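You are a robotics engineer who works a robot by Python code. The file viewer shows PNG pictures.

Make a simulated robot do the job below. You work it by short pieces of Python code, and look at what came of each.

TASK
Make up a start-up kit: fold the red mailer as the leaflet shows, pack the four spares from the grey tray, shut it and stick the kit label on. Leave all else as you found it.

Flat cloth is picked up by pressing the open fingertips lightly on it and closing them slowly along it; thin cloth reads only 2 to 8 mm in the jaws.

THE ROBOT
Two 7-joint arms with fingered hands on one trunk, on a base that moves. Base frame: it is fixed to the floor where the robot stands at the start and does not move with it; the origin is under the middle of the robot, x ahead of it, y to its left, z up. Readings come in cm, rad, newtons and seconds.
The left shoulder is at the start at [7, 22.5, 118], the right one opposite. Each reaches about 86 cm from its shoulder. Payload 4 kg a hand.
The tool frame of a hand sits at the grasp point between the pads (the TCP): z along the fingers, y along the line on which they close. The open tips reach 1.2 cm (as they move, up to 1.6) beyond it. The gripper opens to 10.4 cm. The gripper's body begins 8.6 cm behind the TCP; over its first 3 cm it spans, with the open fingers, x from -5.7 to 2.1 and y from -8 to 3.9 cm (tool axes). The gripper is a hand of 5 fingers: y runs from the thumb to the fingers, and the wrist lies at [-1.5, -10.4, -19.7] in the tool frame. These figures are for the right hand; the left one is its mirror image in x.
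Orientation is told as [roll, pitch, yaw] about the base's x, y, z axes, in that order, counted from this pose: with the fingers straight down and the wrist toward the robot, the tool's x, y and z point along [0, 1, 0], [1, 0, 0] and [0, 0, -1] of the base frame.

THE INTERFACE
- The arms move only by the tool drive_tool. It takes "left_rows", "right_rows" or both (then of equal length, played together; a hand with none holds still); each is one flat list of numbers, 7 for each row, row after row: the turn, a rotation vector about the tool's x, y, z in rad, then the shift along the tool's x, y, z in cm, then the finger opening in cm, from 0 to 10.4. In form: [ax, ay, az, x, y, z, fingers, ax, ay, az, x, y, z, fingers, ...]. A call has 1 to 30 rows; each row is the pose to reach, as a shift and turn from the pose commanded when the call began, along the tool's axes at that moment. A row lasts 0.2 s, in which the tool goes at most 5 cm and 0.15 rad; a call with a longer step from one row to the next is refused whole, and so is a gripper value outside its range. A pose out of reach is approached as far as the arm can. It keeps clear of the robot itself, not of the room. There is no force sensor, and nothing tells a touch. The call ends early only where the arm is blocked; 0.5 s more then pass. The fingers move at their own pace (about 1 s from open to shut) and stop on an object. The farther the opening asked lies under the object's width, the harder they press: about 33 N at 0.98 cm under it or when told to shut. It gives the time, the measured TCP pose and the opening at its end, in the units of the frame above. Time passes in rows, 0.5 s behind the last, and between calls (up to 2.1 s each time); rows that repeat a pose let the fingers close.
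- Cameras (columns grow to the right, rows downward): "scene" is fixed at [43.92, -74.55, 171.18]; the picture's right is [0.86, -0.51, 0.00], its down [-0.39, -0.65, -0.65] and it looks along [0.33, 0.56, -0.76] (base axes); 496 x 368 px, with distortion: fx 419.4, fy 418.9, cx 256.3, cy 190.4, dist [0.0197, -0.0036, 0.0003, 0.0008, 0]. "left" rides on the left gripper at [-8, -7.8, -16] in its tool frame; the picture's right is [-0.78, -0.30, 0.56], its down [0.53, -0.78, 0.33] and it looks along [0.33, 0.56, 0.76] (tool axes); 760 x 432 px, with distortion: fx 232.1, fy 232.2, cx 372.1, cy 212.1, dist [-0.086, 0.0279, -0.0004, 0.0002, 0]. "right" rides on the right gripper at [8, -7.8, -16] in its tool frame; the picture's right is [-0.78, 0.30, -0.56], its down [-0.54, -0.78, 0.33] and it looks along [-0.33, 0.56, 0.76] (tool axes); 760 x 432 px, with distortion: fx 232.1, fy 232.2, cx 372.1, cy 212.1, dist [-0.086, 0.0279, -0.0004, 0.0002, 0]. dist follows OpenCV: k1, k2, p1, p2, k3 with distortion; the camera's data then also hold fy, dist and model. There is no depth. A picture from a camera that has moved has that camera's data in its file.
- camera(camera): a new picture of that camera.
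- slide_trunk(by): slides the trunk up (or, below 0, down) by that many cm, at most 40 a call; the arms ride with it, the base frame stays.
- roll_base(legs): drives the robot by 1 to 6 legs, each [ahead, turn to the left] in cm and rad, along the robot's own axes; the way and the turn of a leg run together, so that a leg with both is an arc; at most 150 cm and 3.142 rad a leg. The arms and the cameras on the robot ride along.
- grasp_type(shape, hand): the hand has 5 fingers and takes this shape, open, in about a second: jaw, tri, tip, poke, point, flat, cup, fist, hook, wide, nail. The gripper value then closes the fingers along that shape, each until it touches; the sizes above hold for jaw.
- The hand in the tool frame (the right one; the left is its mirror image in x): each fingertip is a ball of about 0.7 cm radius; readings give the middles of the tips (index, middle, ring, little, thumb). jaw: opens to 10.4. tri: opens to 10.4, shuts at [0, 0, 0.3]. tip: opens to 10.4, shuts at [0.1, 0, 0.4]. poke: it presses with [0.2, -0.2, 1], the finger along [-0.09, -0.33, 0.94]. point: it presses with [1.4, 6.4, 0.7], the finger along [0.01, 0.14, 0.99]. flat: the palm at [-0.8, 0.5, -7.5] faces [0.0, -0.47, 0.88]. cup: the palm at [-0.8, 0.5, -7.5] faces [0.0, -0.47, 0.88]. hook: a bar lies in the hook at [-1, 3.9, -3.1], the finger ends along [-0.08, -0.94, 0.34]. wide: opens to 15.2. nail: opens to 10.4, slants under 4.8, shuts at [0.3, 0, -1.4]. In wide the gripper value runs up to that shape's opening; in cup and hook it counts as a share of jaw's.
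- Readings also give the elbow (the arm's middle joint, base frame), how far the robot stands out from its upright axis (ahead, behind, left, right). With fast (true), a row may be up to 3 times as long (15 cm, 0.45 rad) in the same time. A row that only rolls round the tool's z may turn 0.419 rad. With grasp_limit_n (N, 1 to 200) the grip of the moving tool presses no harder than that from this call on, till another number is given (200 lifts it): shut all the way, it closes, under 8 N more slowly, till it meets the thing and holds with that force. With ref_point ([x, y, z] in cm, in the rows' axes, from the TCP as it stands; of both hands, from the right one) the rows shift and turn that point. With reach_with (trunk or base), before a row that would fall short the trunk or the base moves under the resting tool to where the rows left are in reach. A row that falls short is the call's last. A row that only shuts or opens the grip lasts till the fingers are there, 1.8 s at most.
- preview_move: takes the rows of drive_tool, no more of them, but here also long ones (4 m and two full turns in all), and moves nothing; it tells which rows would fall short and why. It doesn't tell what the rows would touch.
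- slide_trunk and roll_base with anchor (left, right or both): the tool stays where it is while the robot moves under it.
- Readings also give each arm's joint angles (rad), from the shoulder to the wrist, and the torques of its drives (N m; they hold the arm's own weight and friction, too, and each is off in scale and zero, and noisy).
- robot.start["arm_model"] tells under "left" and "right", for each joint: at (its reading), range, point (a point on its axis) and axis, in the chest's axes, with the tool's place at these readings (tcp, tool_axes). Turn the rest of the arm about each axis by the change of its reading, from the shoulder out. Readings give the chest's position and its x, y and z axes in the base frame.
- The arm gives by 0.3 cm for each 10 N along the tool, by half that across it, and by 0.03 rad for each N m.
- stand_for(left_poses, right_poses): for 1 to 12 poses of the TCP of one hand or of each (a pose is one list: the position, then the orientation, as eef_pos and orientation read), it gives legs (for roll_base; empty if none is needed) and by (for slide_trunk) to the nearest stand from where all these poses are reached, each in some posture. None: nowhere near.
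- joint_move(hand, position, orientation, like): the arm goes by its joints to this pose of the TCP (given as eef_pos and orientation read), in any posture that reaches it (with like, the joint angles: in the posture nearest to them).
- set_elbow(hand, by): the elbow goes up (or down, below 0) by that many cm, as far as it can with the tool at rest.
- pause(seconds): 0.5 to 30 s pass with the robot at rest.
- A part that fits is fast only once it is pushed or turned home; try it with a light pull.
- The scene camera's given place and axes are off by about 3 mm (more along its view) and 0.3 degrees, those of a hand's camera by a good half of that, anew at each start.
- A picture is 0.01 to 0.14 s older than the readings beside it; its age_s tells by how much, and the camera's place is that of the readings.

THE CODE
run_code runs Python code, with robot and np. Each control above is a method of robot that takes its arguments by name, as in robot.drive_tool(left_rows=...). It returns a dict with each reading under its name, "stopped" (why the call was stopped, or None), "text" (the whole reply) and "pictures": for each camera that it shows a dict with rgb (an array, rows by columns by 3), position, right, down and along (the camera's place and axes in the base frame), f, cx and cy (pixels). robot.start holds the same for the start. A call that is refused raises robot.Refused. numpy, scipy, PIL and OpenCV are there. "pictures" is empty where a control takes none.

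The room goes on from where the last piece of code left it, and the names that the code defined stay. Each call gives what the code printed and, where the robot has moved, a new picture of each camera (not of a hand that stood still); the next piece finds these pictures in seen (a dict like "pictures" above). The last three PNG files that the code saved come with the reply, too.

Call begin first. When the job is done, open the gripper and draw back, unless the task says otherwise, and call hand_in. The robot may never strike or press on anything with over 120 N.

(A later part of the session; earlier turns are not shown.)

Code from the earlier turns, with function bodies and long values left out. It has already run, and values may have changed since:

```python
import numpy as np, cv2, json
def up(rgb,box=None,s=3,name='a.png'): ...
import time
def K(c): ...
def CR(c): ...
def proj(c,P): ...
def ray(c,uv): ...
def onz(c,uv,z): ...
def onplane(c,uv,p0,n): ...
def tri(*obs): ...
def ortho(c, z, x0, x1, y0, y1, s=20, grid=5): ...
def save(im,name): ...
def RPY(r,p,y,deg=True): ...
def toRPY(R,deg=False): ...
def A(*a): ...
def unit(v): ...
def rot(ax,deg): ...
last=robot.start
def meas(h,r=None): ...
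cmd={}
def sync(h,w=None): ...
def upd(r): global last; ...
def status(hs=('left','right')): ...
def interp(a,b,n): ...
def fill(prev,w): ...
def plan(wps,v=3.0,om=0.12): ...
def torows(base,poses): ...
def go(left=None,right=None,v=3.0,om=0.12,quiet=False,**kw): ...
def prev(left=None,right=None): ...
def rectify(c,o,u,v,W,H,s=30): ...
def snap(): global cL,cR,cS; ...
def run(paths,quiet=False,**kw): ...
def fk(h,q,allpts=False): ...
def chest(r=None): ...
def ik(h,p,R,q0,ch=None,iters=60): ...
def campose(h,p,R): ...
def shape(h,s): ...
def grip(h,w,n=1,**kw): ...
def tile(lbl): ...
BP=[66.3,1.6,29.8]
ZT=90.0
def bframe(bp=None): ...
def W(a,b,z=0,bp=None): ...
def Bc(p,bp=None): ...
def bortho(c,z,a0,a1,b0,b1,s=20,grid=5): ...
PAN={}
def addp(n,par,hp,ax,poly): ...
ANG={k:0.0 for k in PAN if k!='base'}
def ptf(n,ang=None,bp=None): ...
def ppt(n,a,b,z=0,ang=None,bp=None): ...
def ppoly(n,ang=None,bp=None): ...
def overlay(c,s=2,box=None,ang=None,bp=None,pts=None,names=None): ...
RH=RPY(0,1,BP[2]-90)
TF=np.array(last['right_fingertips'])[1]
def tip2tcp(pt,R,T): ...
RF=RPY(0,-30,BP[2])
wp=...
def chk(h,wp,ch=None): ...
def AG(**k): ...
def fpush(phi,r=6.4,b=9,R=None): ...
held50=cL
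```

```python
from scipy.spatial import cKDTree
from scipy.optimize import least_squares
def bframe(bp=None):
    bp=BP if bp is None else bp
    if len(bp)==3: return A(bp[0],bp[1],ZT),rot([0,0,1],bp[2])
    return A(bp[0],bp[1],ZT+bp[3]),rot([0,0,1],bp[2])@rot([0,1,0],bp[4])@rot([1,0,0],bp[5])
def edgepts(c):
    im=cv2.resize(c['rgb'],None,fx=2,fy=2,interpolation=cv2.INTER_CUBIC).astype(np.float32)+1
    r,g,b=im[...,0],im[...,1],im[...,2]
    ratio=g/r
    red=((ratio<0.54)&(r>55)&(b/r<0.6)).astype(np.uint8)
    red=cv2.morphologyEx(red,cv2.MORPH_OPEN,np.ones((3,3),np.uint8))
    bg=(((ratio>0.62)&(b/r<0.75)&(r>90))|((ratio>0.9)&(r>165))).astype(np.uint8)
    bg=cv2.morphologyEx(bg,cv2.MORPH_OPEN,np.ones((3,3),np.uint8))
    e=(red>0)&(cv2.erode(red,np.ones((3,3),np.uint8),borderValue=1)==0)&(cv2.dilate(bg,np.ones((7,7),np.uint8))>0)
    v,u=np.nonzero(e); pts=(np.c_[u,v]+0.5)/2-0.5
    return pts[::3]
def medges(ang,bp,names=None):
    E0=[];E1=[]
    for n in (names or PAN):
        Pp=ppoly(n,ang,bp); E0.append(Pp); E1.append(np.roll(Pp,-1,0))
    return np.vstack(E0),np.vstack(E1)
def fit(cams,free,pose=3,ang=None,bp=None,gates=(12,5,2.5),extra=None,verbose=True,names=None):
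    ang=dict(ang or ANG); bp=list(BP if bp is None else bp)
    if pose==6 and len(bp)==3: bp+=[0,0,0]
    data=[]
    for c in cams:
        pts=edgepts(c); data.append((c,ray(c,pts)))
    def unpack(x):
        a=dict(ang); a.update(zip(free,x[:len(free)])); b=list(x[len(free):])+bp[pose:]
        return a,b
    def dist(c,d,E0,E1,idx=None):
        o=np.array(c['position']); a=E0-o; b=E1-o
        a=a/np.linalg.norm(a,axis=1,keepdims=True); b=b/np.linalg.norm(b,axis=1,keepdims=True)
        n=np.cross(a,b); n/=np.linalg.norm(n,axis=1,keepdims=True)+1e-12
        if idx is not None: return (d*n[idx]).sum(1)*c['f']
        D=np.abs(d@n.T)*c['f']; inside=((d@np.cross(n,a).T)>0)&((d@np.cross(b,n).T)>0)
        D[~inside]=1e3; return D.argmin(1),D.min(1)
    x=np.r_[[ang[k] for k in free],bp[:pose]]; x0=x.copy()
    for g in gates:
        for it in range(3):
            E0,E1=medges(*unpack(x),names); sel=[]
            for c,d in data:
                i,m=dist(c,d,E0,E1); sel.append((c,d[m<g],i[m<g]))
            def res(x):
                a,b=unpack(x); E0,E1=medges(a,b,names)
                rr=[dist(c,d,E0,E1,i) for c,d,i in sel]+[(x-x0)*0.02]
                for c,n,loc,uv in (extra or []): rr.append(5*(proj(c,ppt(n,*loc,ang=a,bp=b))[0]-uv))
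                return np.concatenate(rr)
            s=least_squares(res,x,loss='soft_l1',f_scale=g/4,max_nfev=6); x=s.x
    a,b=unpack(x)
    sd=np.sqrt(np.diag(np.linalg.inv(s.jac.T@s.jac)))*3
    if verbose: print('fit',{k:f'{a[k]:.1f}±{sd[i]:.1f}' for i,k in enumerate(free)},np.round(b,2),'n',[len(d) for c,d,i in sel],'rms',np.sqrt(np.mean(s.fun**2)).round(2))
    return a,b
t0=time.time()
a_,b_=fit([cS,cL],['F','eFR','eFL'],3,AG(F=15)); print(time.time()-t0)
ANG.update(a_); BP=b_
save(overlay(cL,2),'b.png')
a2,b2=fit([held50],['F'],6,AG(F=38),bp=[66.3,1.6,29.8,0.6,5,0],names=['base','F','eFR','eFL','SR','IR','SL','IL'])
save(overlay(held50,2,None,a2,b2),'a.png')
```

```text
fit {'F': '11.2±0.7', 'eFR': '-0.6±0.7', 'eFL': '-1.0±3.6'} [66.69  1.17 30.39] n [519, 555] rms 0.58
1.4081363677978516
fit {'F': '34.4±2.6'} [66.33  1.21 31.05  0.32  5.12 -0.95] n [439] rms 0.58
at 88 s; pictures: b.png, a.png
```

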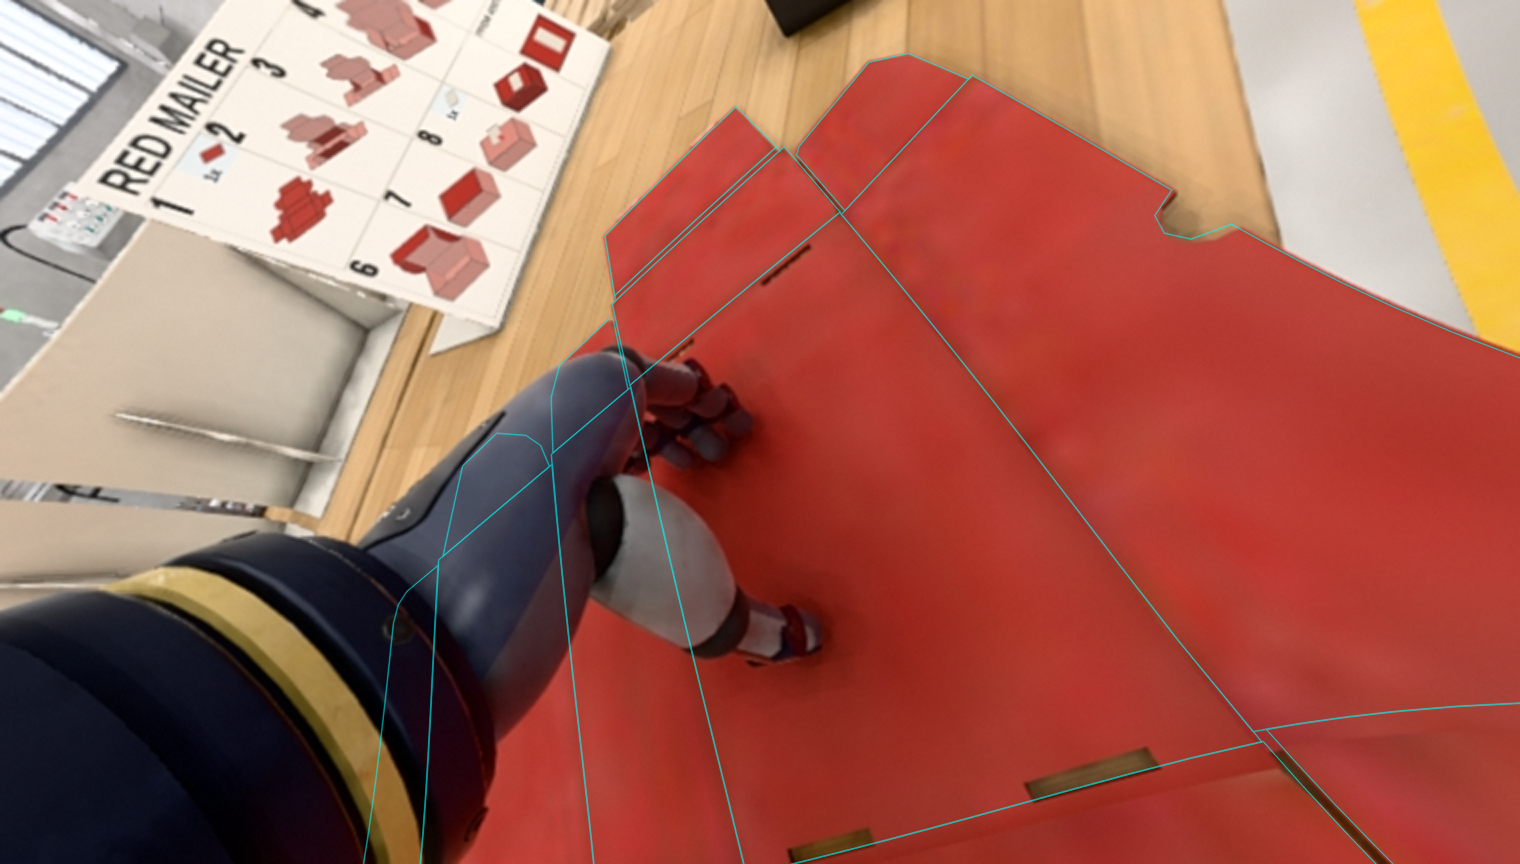

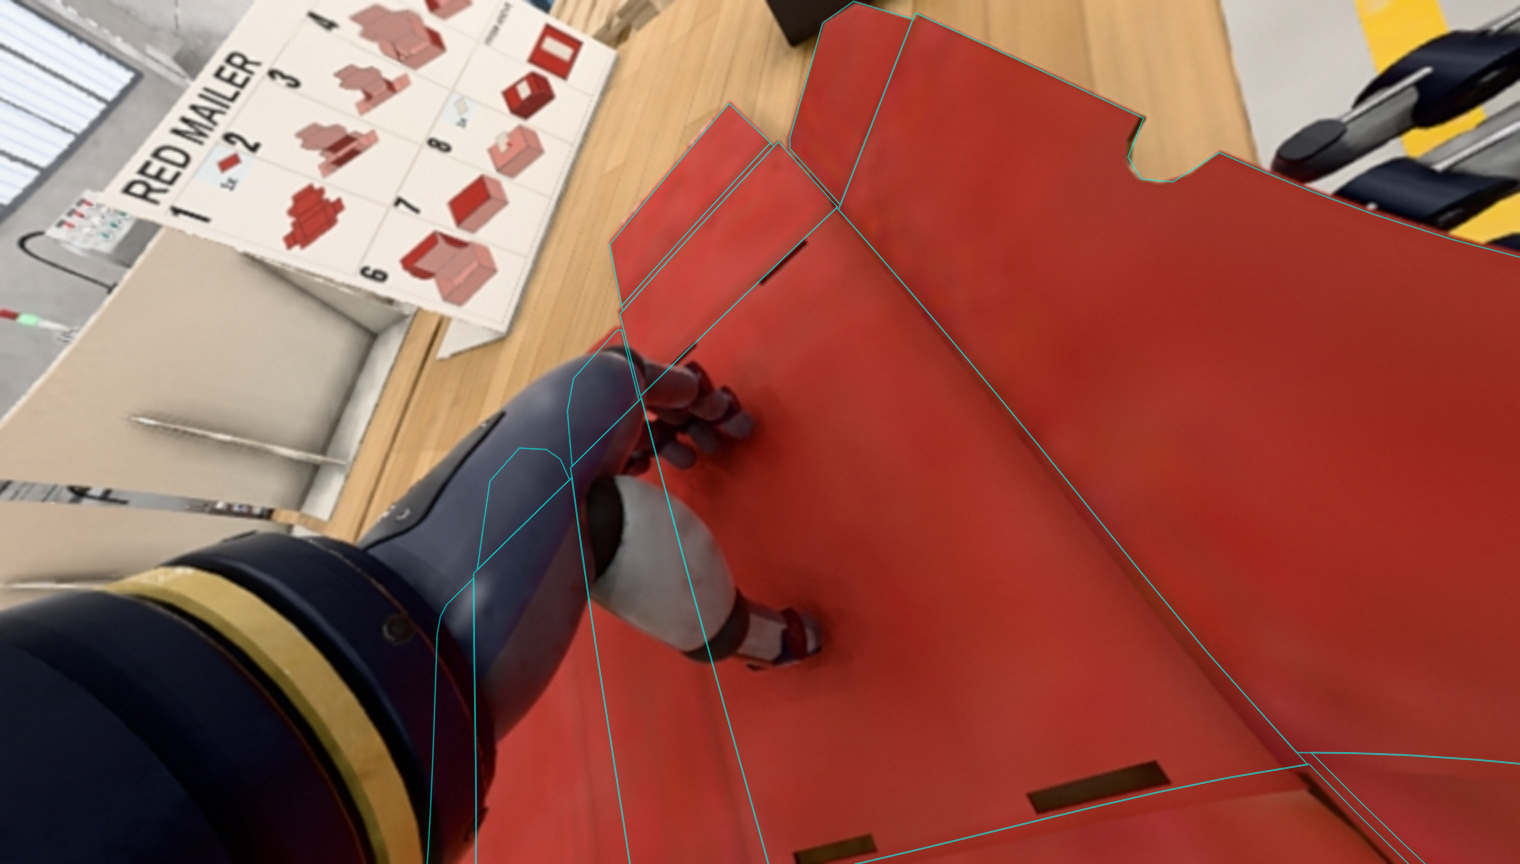

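```python
RH=RPY(0,1,BP[2]-90); RF=RPY(0,-30,BP[2])
go(left=[(W(2,0,3),RH),(W(-1.3,0,3),RH),(W(-1.3,0,0.4),RH)],v=1.2)
go(right=[(tip2tcp(W(-19,8,0),RF,TF),RF),fpush(5,b=8),fpush(15,b=8),fpush(25,b=7),fpush(35,b=5),fpush(45,b=3)]+[fpush(p,b=2.3) for p in (55,65,75,85,95,100)],v=1.0)
snap(); held=(cS,cL)
save(overlay(cS,4,(70,70,310,260),AG(F=100)),'a.png')
go(right=[fpush(85,b=2.3),fpush(70,b=2.3),(tip2tcp(W(-15,2.3,6),RF,TF),RF)],v=1.2)
snap()
a_,b_=fit([cS,cL,cR],['F'],3,AG(F=77))
save(overlay(cS,4,(70,70,310,260),a_,b_),'b.png');save(overlay(cR,2,None,a_,b_),'c.png')
```

```text
left p [65.6   0.3  91.35] rpy [  0.1  -0.2 -59.6] w 7.98 err [ 0.04 -0.21  0.95] [-1.  -0.7  0. ] q [ 0.98  0.26 -1.11  1.09  1.19 -0.93 -0.42] elb [37.18, 29.23, 113.48]
t 90.2 chest [2.73, 0.11, 130.56] base [2.86, 0.07, 0.002]
right p [51.08 -4.14 89.79] rpy [  0.  -30.4  30.3] w 0.0 err [-0.09 -0.12  0.18] [ 0.2 -0.4 -0.1] q [ 0.3   0.64 -1.03  1.94 -0.34 -0.6   1.03] elb [18.97, -40.98, 104.44]
t 96.7 chest [2.71, -0.15, 130.43] base [2.87, 0.07, 0.0]
right p [44.79 -7.62 89.15] rpy [  0.  -30.4  30.1] w 0.0 err [-0.1   0.08  0.14] [ 0.2 -0.4 -0.2] q [ 0.07  0.77 -0.95  2.09 -0.49 -0.56  1.1 ] elb [12.61, -44.23, 105.69]
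t 98.8 chest [2.69, -0.1, 130.43] base [2.87, 0.07, 0.0]
fit {'F': '59.1±0.4'} [66.97  1.29 29.93] n [487, 537, 289] rms 0.81
at 99 s; pictures: scene, right, left, a.png, b.png, c.png
```

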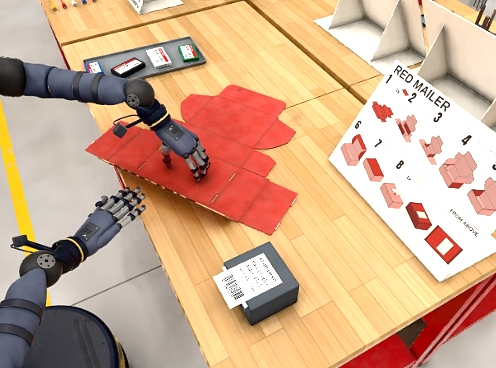

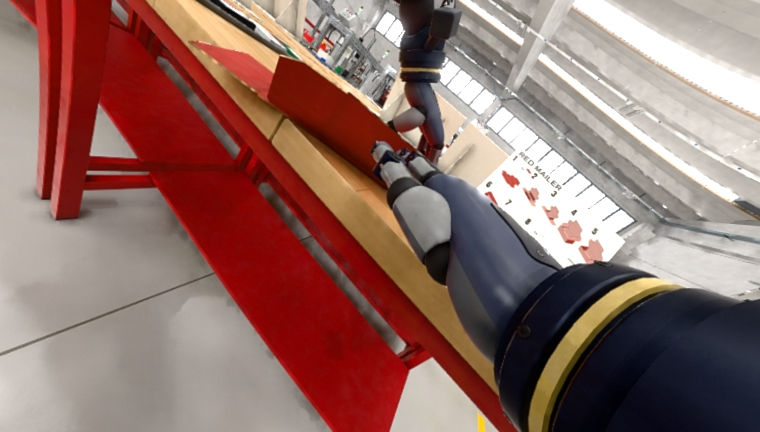

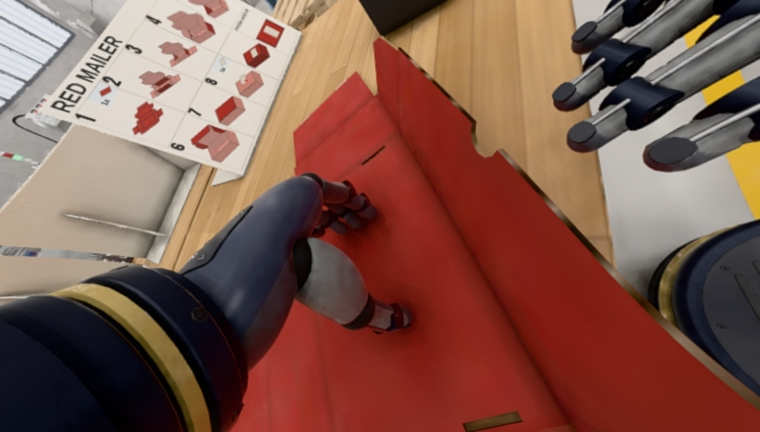

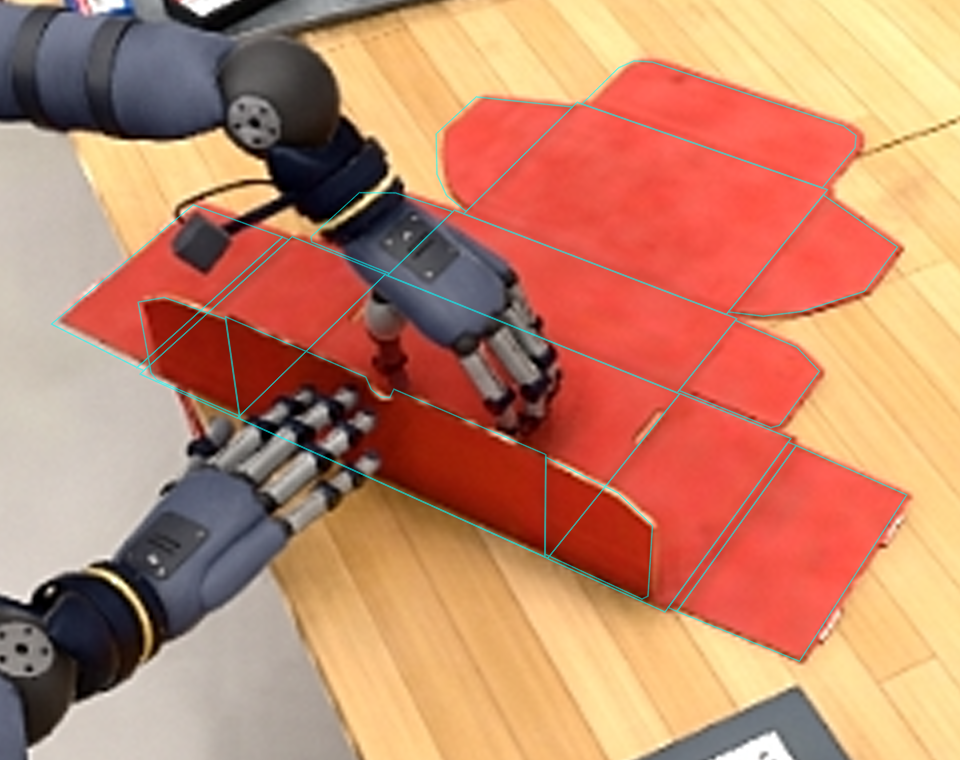

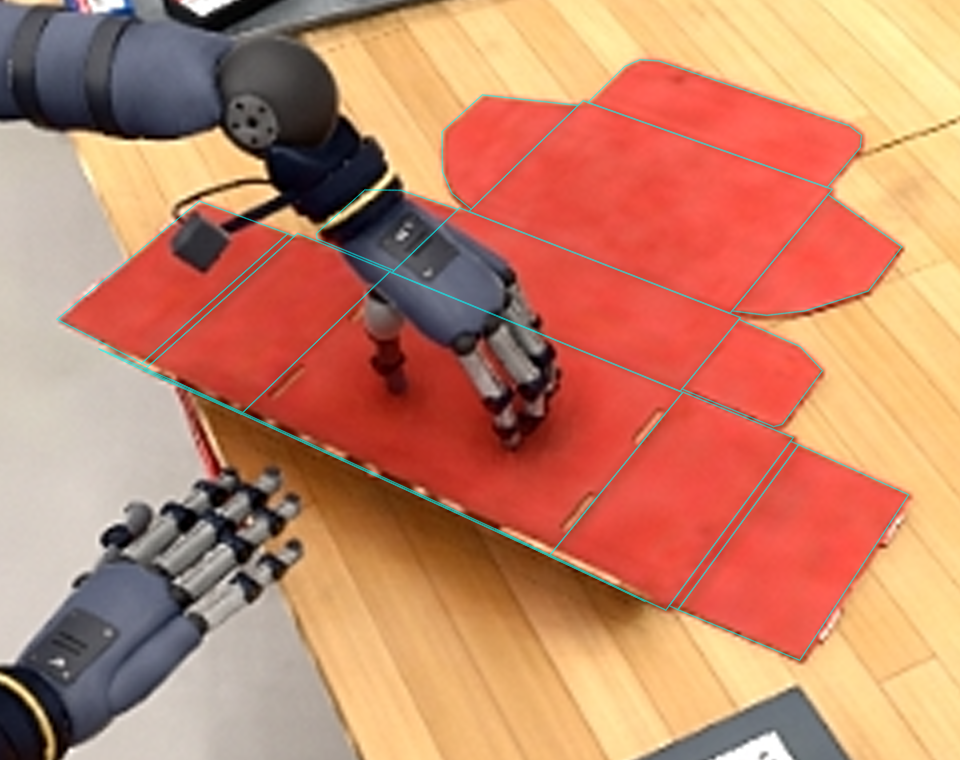

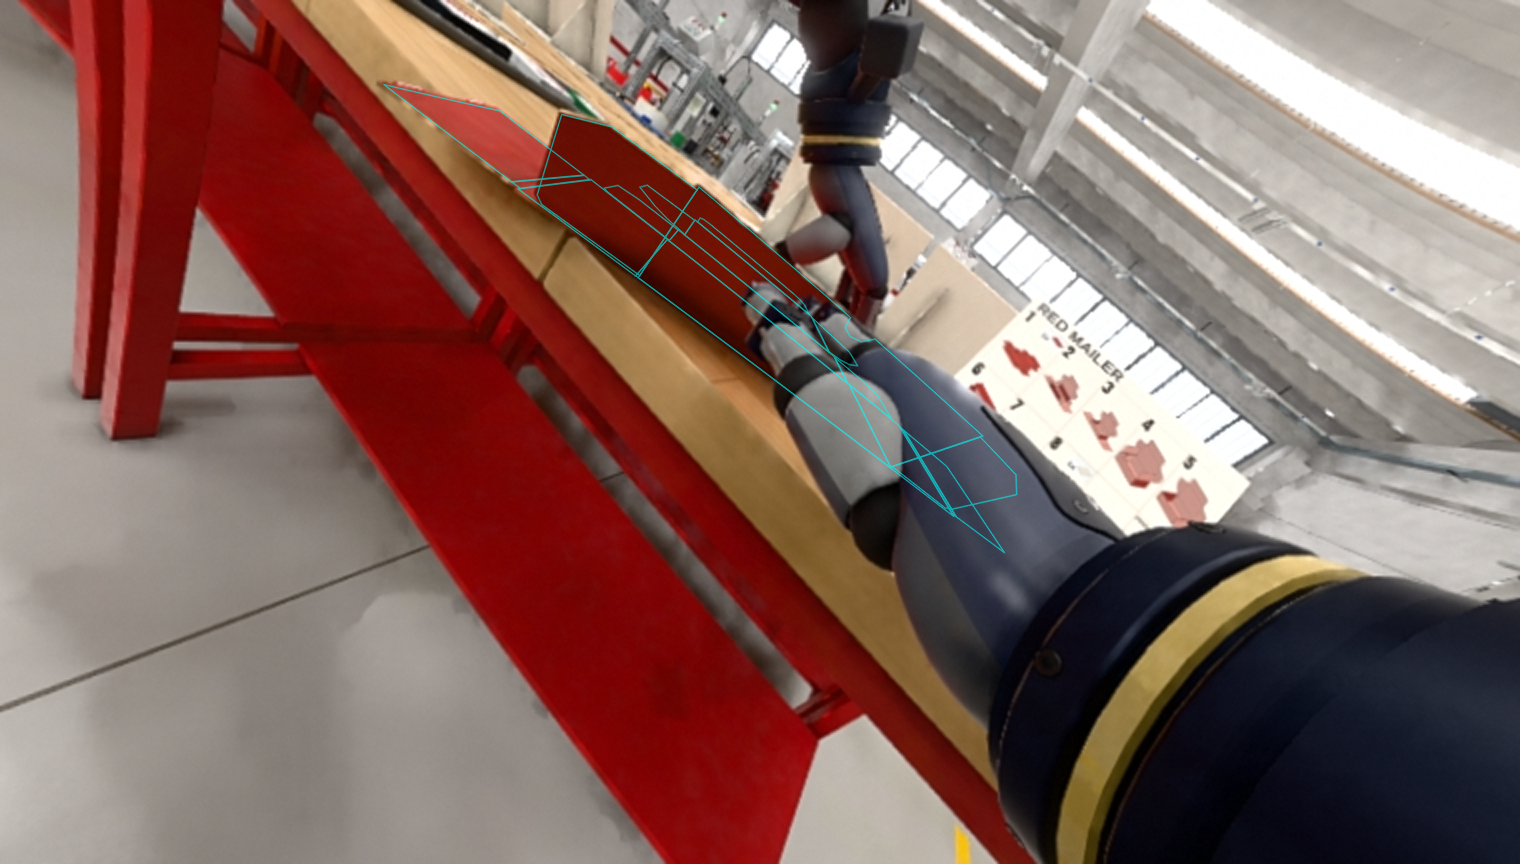

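```python
ANG.update(a_); BP=b_
print('held',end=' '); fit(list(held),['F'],3,AG(F=98))
upd(robot.pause(seconds=10)); snap(); print('after 10 s',end=' '); fit([cS,cL,cR],['F'],3)
go(right=[fpush(p,b=2.3) for p in (55,65,75,85,95,98)],v=1.5,quiet=True)
snap(); print('held',end=' '); fit([cS,cL,cR],['F'],3,AG(F=98))
upd(robot.pause(seconds=15))
go(right=[fpush(85,b=2.3),fpush(70,b=2.3),(tip2tcp(W(-15,2.3,6),RF,TF),RF)],v=1.5,quiet=True)
snap(); a_,b_=fit([cS,cL,cR],['F'],3,AG(F=65))
```

```text
held fit {'F': '96.3±0.2'} [66.83  1.11 30.09] n [512, 578] rms 0.66
after 10 s fit {'F': '59.7±0.5'} [67.04  1.24 30.11] n [498, 525, 301] rms 0.75
held fit {'F': '95.6±0.2'} [66.84  1.29 30.09] n [516, 628, 573] rms 0.74
fit {'F': '75.3±0.4'} [67.    1.15 30.16] n [567, 543, 316] rms 0.83
at 128 s; pictures: scene
```

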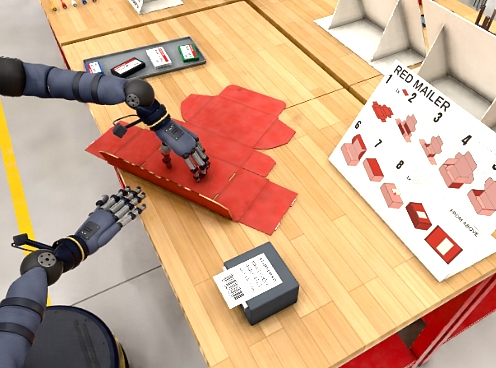

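```python
ANG.update(a_); BP=b_
go(right=[fpush(p,b=2.3) for p in (70,80,90,100,104)],v=1.5,quiet=True)
snap(); print('held',end=' '); fit([cS,cL,cR],['F'],3,AG(F=102))
upd(robot.pause(seconds=30))
go(right=[fpush(90,b=2.3),fpush(75,b=2.3),(tip2tcp(W(-15,2.3,6),RF,TF),RF)],v=1.5,quiet=True)
snap(); a_,b_=fit([cS,cL,cR],['F'],3,AG(F=85))
```

```text
held fit {'F': '102.3±0.2'} [66.85  1.32 30.05] n [499, 585, 632] rms 0.78
fit {'F': '61.0±0.5'} [66.97  1.13 30.13] n [504, 603, 297] rms 0.87
at 162 s; pictures: scene, left
```

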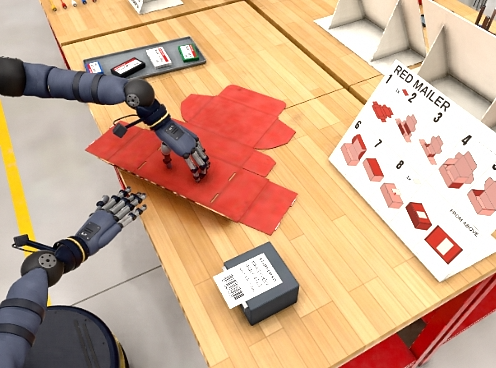

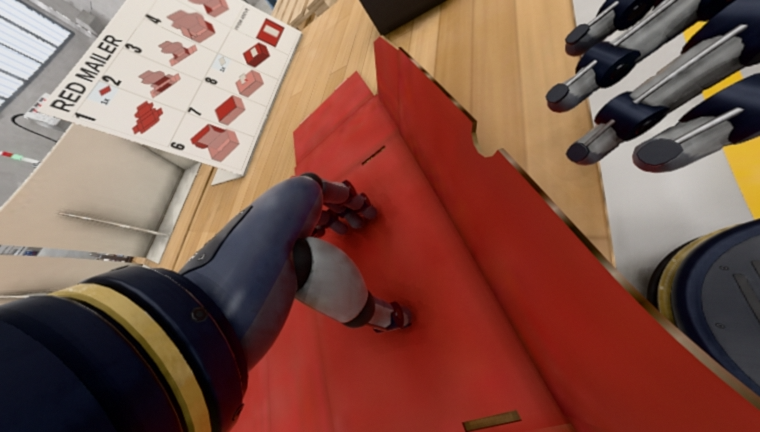

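```python
ANG.update(a_); BP=b_
print(last['right_fingertips'])
def quickF(g,lbl=''):
    c=robot.camera(camera='scene')['pictures']['scene']; c2=robot.camera(camera='left')['pictures']['left']
    best=None
    a,b=fit([c,c2],['F'],0,AG(F=g),verbose=False)
    print(lbl,'t',last['time'],'F',round(a['F'],1),'tips',np.array(last['right_fingertips'])[:3,1:].ravel(),'tq',last['right_joint torques'][:4]); return a['F']
go(right=[fpush(p,b=2.3) for p in (55,70,80,90,100,104)],v=1.5,quiet=True)
g=quickF(102,'held')
upd(robot.pause(seconds=5)); g=quickF(g,'held5')
for p in (95,85,75,65,55,45):
    go(right=[fpush(p,b=2.3)],v=0.5,quiet=True); g=quickF(max(p,g-8),f'cmd{p}')
for k in range(3):
    upd(robot.pause(seconds=2)); g=quickF(g,'free')
```

```text
[[1.24, 9.63, -2.53], [-1.08, 9.7, -0.99], [-3.18, 9.83, -2.42], [-5.45, 7.61, -3.58], [4.01, 5.68, -4.65]]
held t 163.7 F 104.0 tips [ 9.63 -2.53 10.46 -1.76  9.83 -2.42] tq [8.9, 2.46, 5.85, 5.99]
held5 t 168.7 F 100.6 tips [ 9.63 -2.53 10.84 -2.63  9.83 -2.42] tq [9.29, 2.53, 5.53, 6.08]
cmd95 t 169.8 F 93.9 tips [ 9.63 -2.53 10.84 -2.39  9.83 -2.42] tq [7.8, 3.24, 5.39, 5.35]
cmd85 t 170.9 F 85.5 tips [ 9.63 -2.53 10.4  -1.73  9.83 -2.42] tq [8.14, 3.06, 4.69, 5.47]
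cmd75 t 172.0 F 77.3 tips [ 9.63 -2.53 10.69 -2.03  9.83 -2.42] tq [6.78, 3.94, 4.99, 6.05]
cmd65 t 173.1 F 78.0 tips [ 9.63 -2.53 10.61 -1.91  9.83 -2.42] tq [6.54, 3.1, 4.8, 5.67]
cmd55 t 174.1 F 76.3 tips [ 9.63 -2.53 10.61 -1.91  9.83 -2.42] tq [6.16, 3.29, 4.85, 5.69]
cmd45 t 175.1 F 77.5 tips [ 9.63 -2.53 10.61 -1.91  9.83 -2.42] tq [6.18, 3.94, 4.21, 5.98]
free t 177.1 F 77.6 tips [ 9.63 -2.53 10.61 -1.91  9.83 -2.42] tq [6.07, 3.88, 4.43, 6.19]
free t 179.1 F 77.6 tips [ 9.63 -2.53 10.61 -1.91  9.83 -2.42] tq [5.97, 3.97, 4.38, 6.14]
free t 181.1 F 77.8 tips [ 9.63 -2.53 10.61 -1.91  9.83 -2.42] tq [5.9, 3.84, 4.36, 6.13]
at 181 s; pictures: scene, right
```

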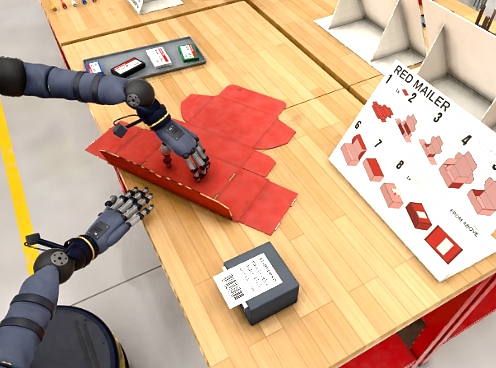

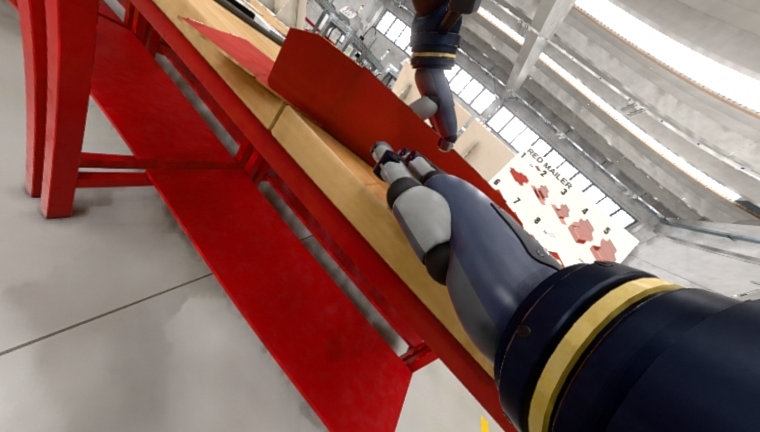

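```python
ANG['F']=77.5
go(left=[(W(-1.5,0,2.6),RH),(W(0,0,2.6),RH),(W(0,0,0.4),RH)],v=1.2,quiet=True)
go(right=[fpush(p,r=5.8,b=2.3) for p in (60,70,80,90,100,110,117)],v=1.0,quiet=True)
g=quickF(114,'held')
go(right=[fpush(p,r=5.8,b=2.3) for p in (110,100,90,80,70,60)],v=0.6,quiet=True)
snap(); a_,b_=fit([cS,cL,cR],['F'],3,AG(F=88)); print(last['right_fingertips'])
```

```text
held t 185.9 F 111.5 tips [ 9.63 -2.53 10.79 -2.01  9.83 -2.42] tq [9.07, 1.24, 5.78, 5.46]
fit {'F': '80.3±0.4'} [66.88  1.31 30.03] n [521, 508, 372] rms 0.75
[[1.24, 9.63, -2.53], [-1.04, 10.33, -1.63], [-3.18, 9.83, -2.42], [-5.45, 7.61, -3.58], [4.01, 5.68, -4.65]]
at 189 s; pictures: scene, right, left
```

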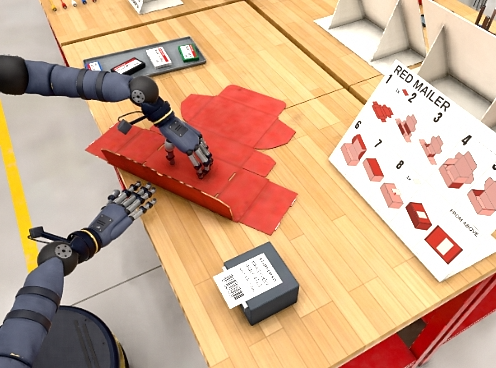

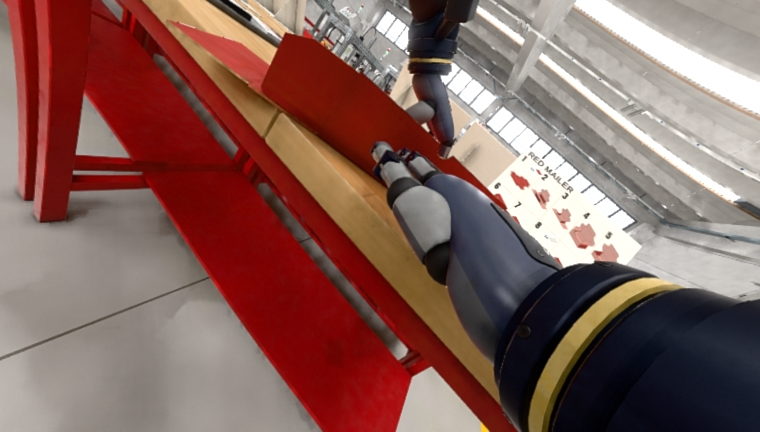

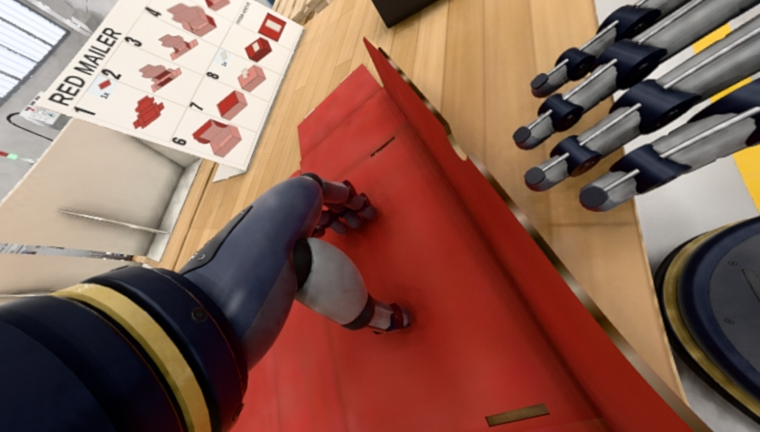

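```python
ANG.update(a_); BP=b_
go(right=[fpush(p,r=5.6,b=2.3) for p in (70,80,90,100,110,119)],v=1.0,quiet=True)
g=quickF(114,'held')
for k in range(2):
    upd(robot.pause(seconds=4)); g=quickF(g,'held')
go(right=[fpush(p,r=5.6,b=2.3) for p in (110,100,90,80,70,60)],v=0.6,quiet=True)
snap(); a_,b_=fit([cS,cL,cR],['F'],3,AG(F=88)); print(last['right_fingertips'])
```

```text
held t 190.7 F 112.1 tips [ 9.63 -2.53 10.6  -1.91  9.83 -2.42] tq [9.91, 0.89, 5.7, 5.61]
held t 195.0 F 114.7 tips [ 9.63 -2.53 10.66 -1.8   9.83 -2.42] tq [9.05, 2.26, 5.07, 5.2]
held t 199.0 F 113.7 tips [ 9.63 -2.53 10.84 -2.14  9.83 -2.42] tq [8.16, 1.51, 4.99, 5.34]
fit {'F': '87.0±0.2'} [66.98  1.24 29.74] n [506, 447, 431] rms 0.66
[[1.24, 9.63, -2.53], [-1.15, 10.54, -1.97], [-3.18, 9.83, -2.42], [-5.45, 7.61, -3.58], [4.01, 5.68, -4.65]]
at 202 s; pictures: scene
```

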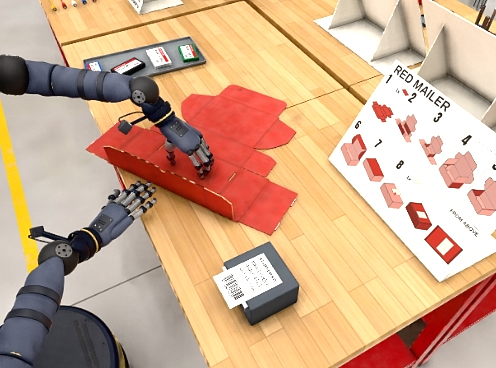

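```python
ANG.update(a_); BP=b_
go(left=[(W(0,0,4),RH),(W(2,2,16),RH),(A(62,28,114),RPY(0,0,-30))],right=[(tip2tcp(W(-17,0,8),RF,TF),RF),(tip2tcp(W(-15,-3,18),RF,TF),RF)],quiet=True)
RG=RPY(0,0,BP[2])
go(right=[(W(-12,-3,16),RG)],quiet=True)
shape('right','jaw'); cmd['right'][2]=10.4; grip('right',4,2)
go(right=[(W(-8.35,-3,13),RG),(W(-8.35,-3,5.8),RG)],v=2)
def boxpath(h,bp1,n=8):
    o0,R0_=bframe(BP[:3]); p,R,w=cmd[h]; lp=R0_.T@(p-o0); lR=R0_.T@R; out=[]
    for k in range(1,n+1):
        b=np.array(BP[:3])+(np.array(bp1)-np.array(BP[:3]))*k/n; o,Rb=bframe(list(b)); out.append((o+Rb@lp,Rb@lR))
    return out
prev(right=boxpath('right',[62,-3,88]))
print(last['right_fingertips'])
```

```text
right p [61.21 -5.55 95.98] rpy [ 0.3  0.1 29.8] w 4.04 err [-0.01 -0.04  0.18] [0.2 0.2 0.1] q [ 0.96  0.51 -1.17  1.64  0.74 -1.09  0.54] elb [34.48, -37.09, 114.17]
t 213.6 chest [2.8, 0.03, 130.48] base [2.87, 0.07, 0.0]
every row is in reach
right fingertips at the last pose, as now bent (base frame): [[64.2, -8.8, 95.6], [65.9, -8.8, 95.6], [67.5, -8.9, 96.0], [69.1, -8.6, 97.2], [64.6, -14.3, 95.7]]
[[0.63, 2.62, 0.45], [-1.14, 2.69, 0.36], [-2.68, 2.68, -0.03], [-4.33, 2.97, -1.15], [-0.03, -2.8, 0.34]]
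at 214 s; pictures: scene, right, left
```

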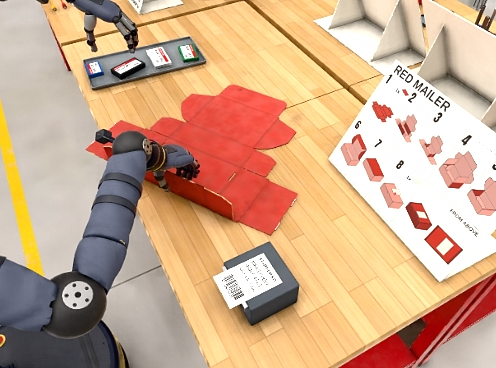

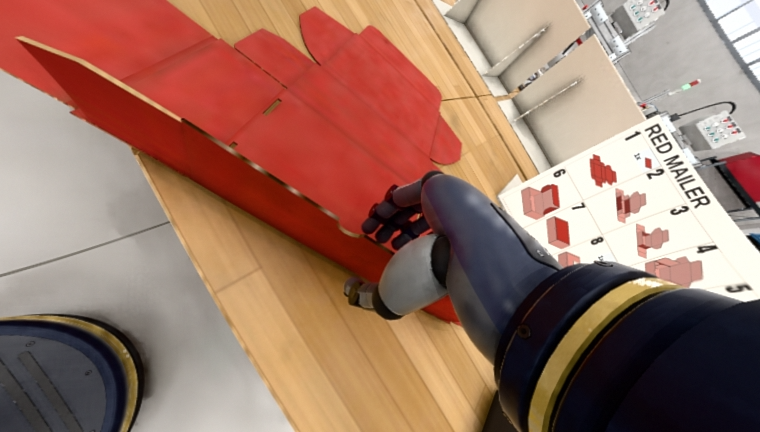

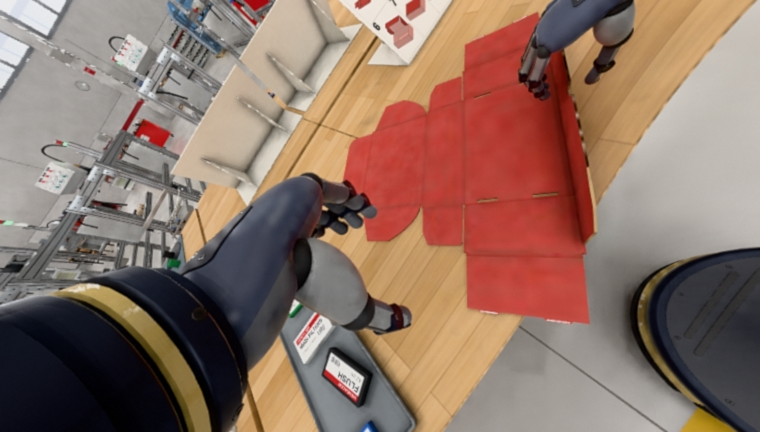

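```python
grip('right',0,3,grasp_limit_n=20); print(last['right_width'],last['right_fingertips'])
tgt=[62,-3,88]
go(right=boxpath('right',tgt),v=1.0,om=0.05)
snap()
a_,b_=fit([cS,cL,cR],['F'],3,bp=[62,-3,84],gates=(25,12,5,2.5))
save(overlay(cS,3,None,a_,b_),'a.png')
```

```text
0.0 [[0.66, 0.46, 0.34], [-1.13, 0.35, 0.45], [-2.74, 0.46, 0.06], [-4.21, 0.21, -1.25], [0.0, -0.81, 0.24]]
right p [ 64.67 -11.37  95.99] rpy [-0.1 -0.3 87.7] w 0.0 err [-0.04  0.08  0.19] [ 0.3 -0.1 -0.3] q [ 1.1   0.44 -1.1   1.02  1.66 -1.24 -1.15] elb [37.5, -35.23, 117.43]
t 221.4 chest [2.81, 0.05, 130.46] base [2.87, 0.07, 0.0]
fit {'F': '90.2±0.2'} [64.26 -2.66 71.72] n [382, 846, 1128] rms 0.81
at 221 s; pictures: scene, right, a.png
```

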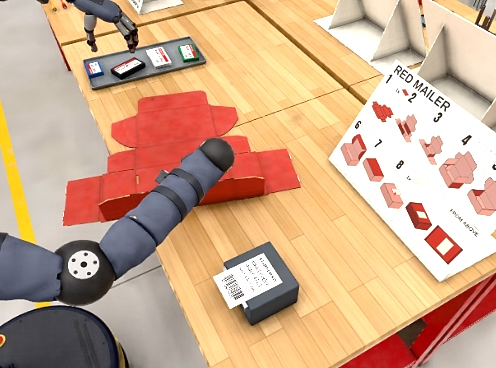

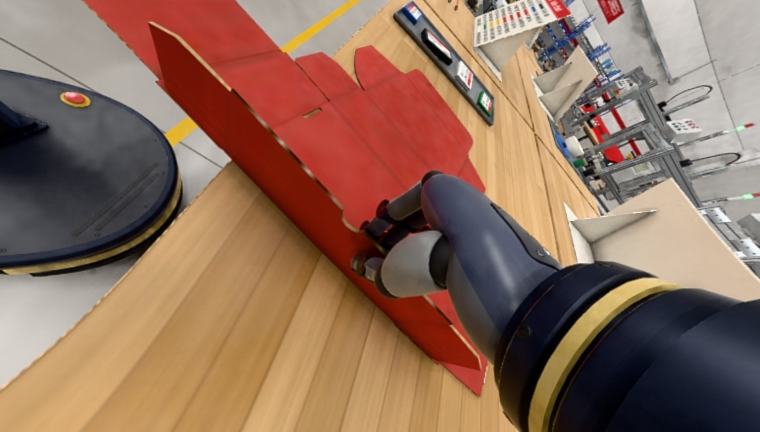

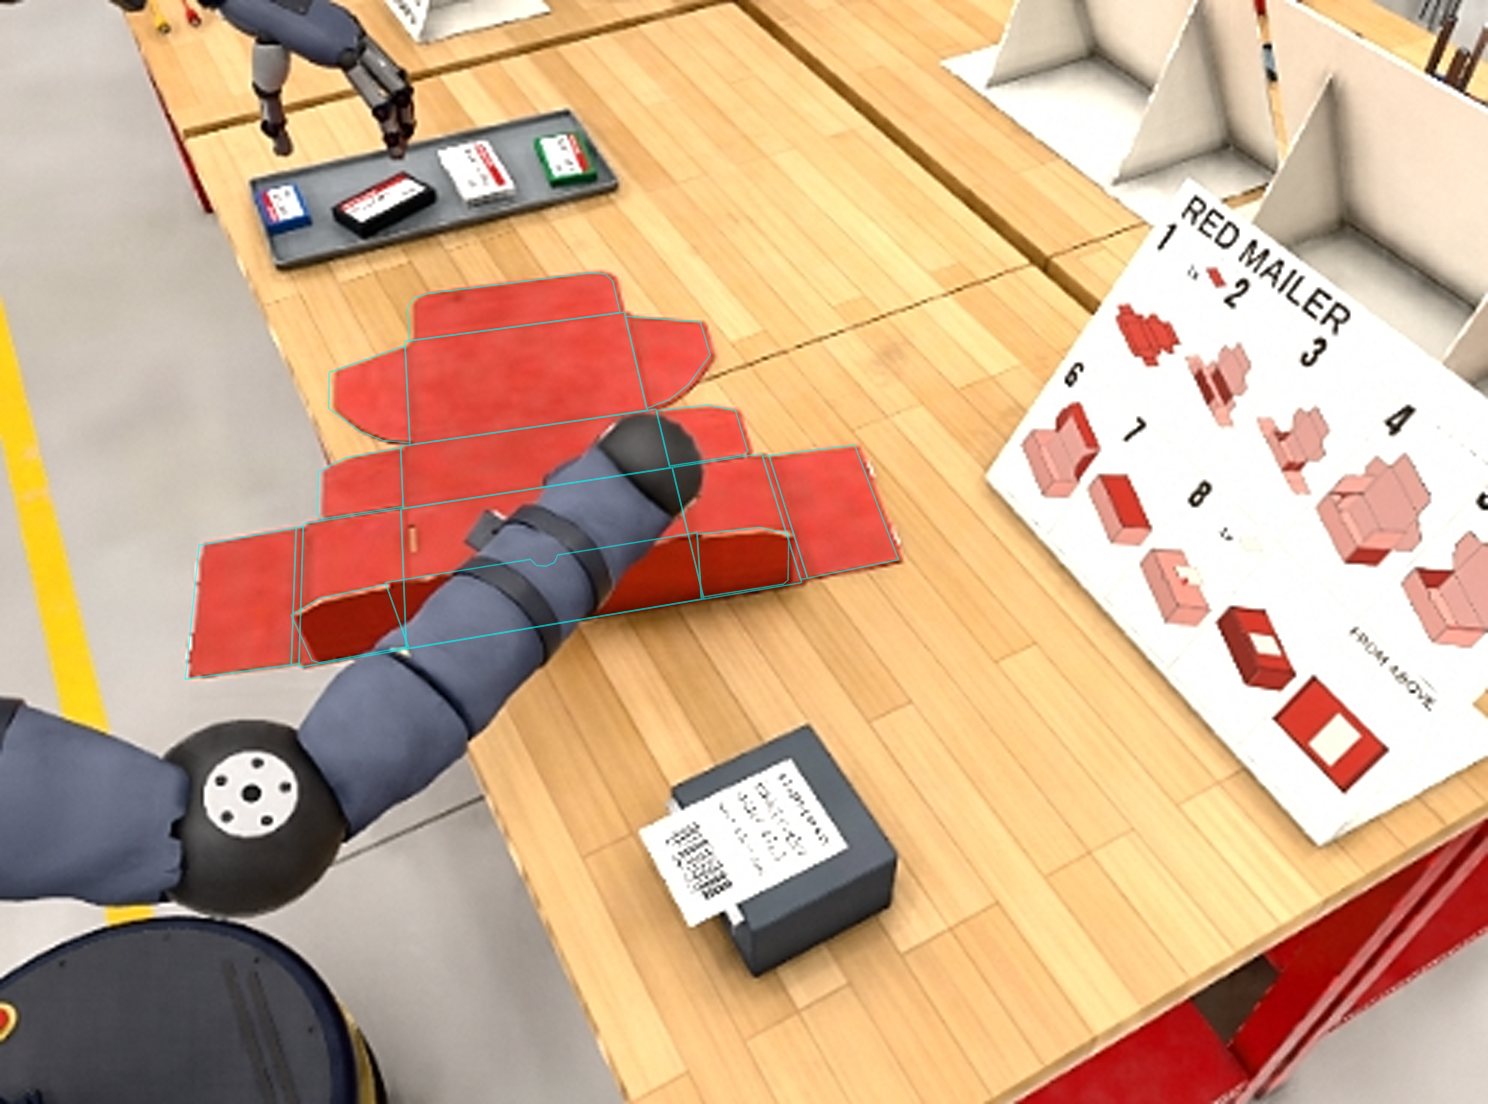

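```python
BP=b_
go(right=boxpath('right',[61.5,-3,88],4),v=1.0,om=0.05)
grip('right',4,3)
snap()
a_,b_=fit([cS,cL,cR],['F'],3,bp=[61.5,-3,88],gates=(25,12,5,2.5))
save(overlay(cS,3,None,a_,b_),'a.png')
```

```text
right p [ 64.35 -11.4   96.04] rpy [ -0.2  -0.3 104.1] w 0.0 err [-0.05 -0.09  0.24] [ 0.4 -0.1 -0.2] q [ 1.15  0.34 -1.1   0.82  1.72 -1.43 -1.48] elb [39.23, -31.78, 118.22]
t 223.5 chest [2.81, 0.06, 130.46] base [2.87, 0.07, 0.0]
fit {'F': '88.8±0.3'} [61.01 -3.28 91.06] n [350, 731, 925] rms 0.99
at 225 s; pictures: scene, right, a.png
```

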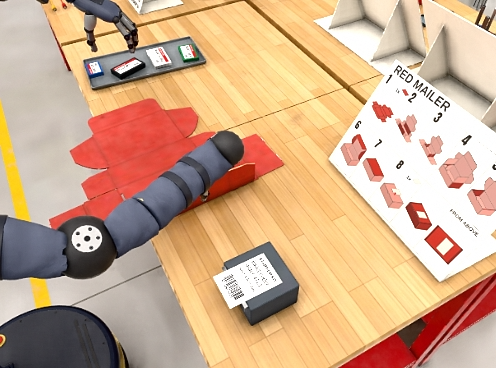

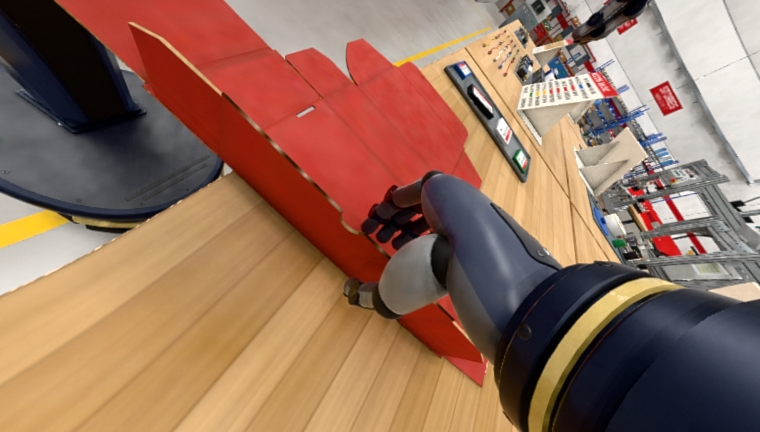

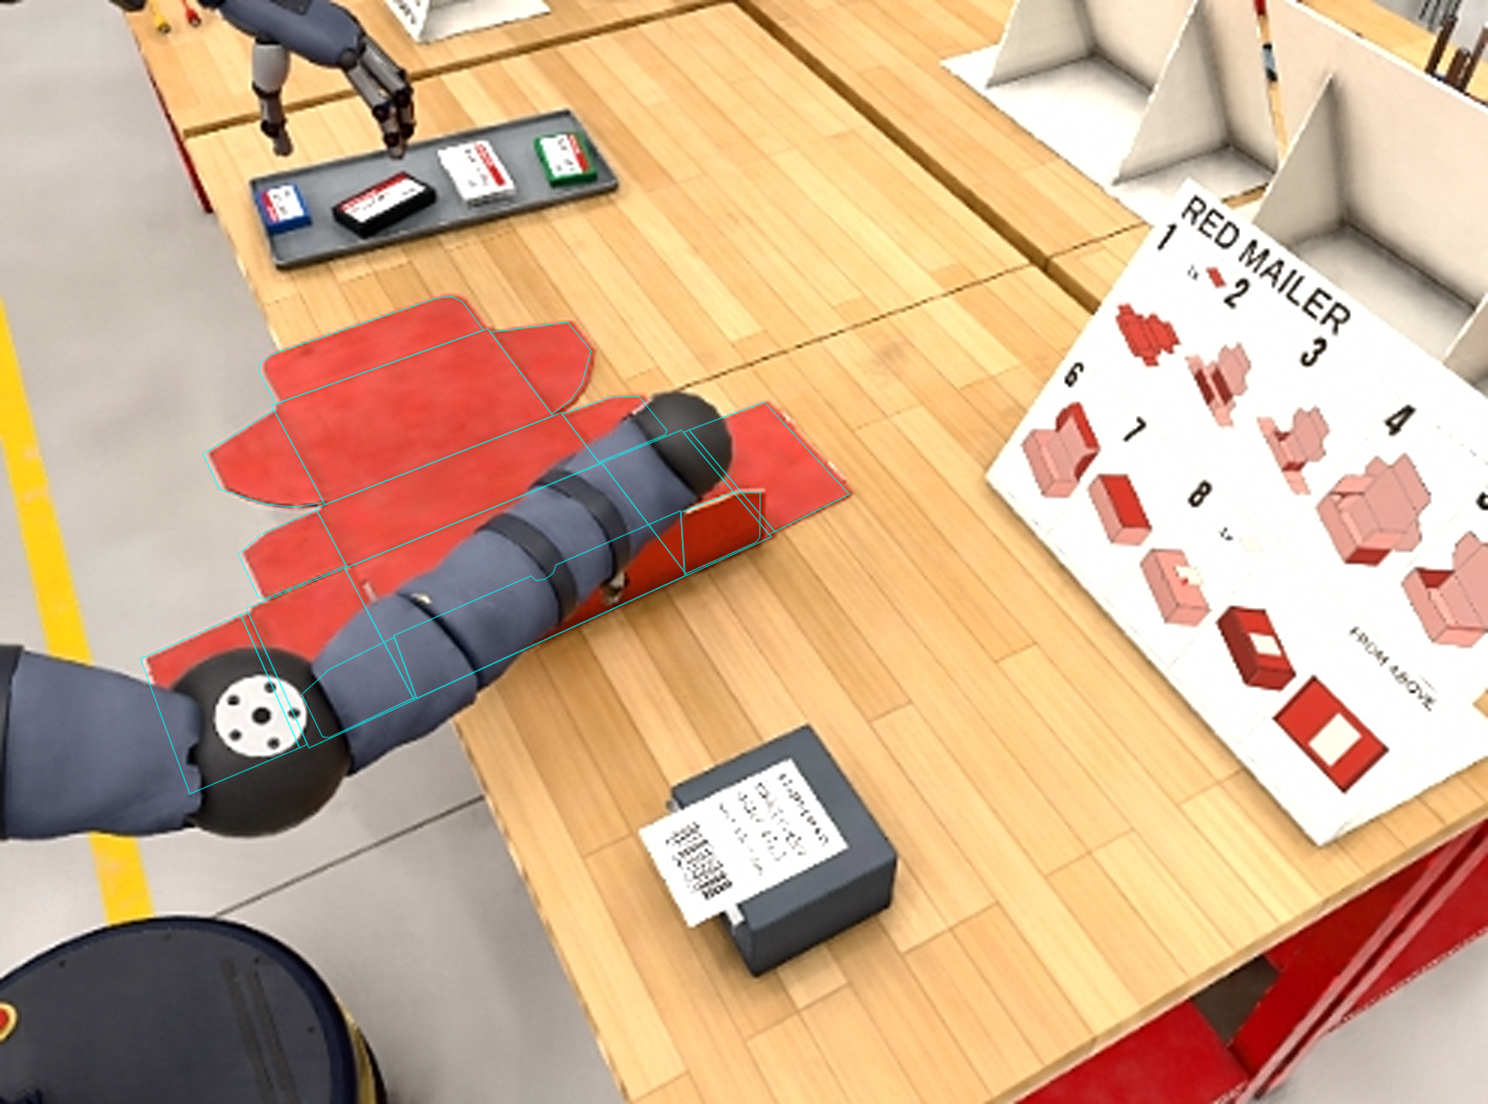

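```python
BP=b_
RH=RPY(0,1,BP[2]-3)
c=cmd['right']
go(right=[(c[0]+A(0,0,7),c[1]),(W(1.5,2,12),RH),(W(1.5,2,2.5),RH)],v=2,quiet=True)
go(right=[(W(1.5,2,0.5),RH)],v=0.7,grasp_limit_n=200)
shape('left','flat'); upd(robot.pause(seconds=1)); print(last['left_fingertips'])
TFL=A(1.07,10.65,-1.9)
RL=RPY(0,-34,-62)
def lpush(phi,r,b,R=None):
    R=RL if R is None else R
    return (tip2tcp(ppt('B',8+r,b,-0.85,AG(B=phi)),R,TFL),R)
wp=[(tip2tcp(W(24,22,14),RL,TFL),RL),(tip2tcp(W(25,23,-2.5),RL,TFL),RL),(tip2tcp(W(22,14,-2.5),RL,TFL),RL)]
prev(left=wp+[lpush(30,14,14),lpush(65,14,10)]); chk('left',wp+[lpush(30,14,14),lpush(65,14,10)])
```

```text
right p [58.93 -1.74 91.56] rpy [-0.3  0.4 88.1] w 4.0 err [-0.05  0.08  1.06] [ 0.6 -0.4  0.1] q [ 1.01  0.36 -1.22  1.22  1.52 -1.06 -0.91] elb [36.9, -31.98, 114.24]
t 229.9 chest [2.76, -0.06, 130.5] base [2.86, 0.07, 0.0]
[[-1.23, 9.47, -2.1], [1.03, 10.54, -2.0], [3.31, 9.8, -2.4], [5.32, 7.53, -3.67], [-4.09, 5.71, -4.7]]
every row is in reach
left fingertips at the last pose, as now bent (base frame): [[48.1, 11.2, 102.0], [50.7, 11.3, 102.6], [52.2, 13.1, 102.5], [52.8, 16.5, 102.3], [43.5, 13.8, 102.1]]
left [ 1.57  1.7  -2.46  2.06  0.1   0.6   0.67] 0.0 0.0 elb [  6.8  55.3 129. ] wr [ 26.1  44.8 107. ]
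left [ 1.02  1.11 -2.48  1.54  0.9   0.99 -0.07] 0.0 0.0 elb [ 22.3  51.4 120.9] wr [25.  45.7 90.5]
left [ 1.1   0.96 -2.44  1.42  0.94  0.92  0.08] 0.0 0.0 elb [ 26.8  48.8 120.1] wr [34.1 42.9 90.5]
left [ 1.4   1.16 -2.52  1.76  0.85  0.71  0.13] 0.0 0.0 elb [ 23.5  52.2 126.5] wr [34.1 41.4 99.4]
left [ 1.54  1.13 -2.43  1.91  0.94  0.49  0.17] 0.0 0.0 elb [ 25.   51.7 128.6] wr [ 38.2  35.7 105.5]
at 232 s; pictures: scene, right, left
```

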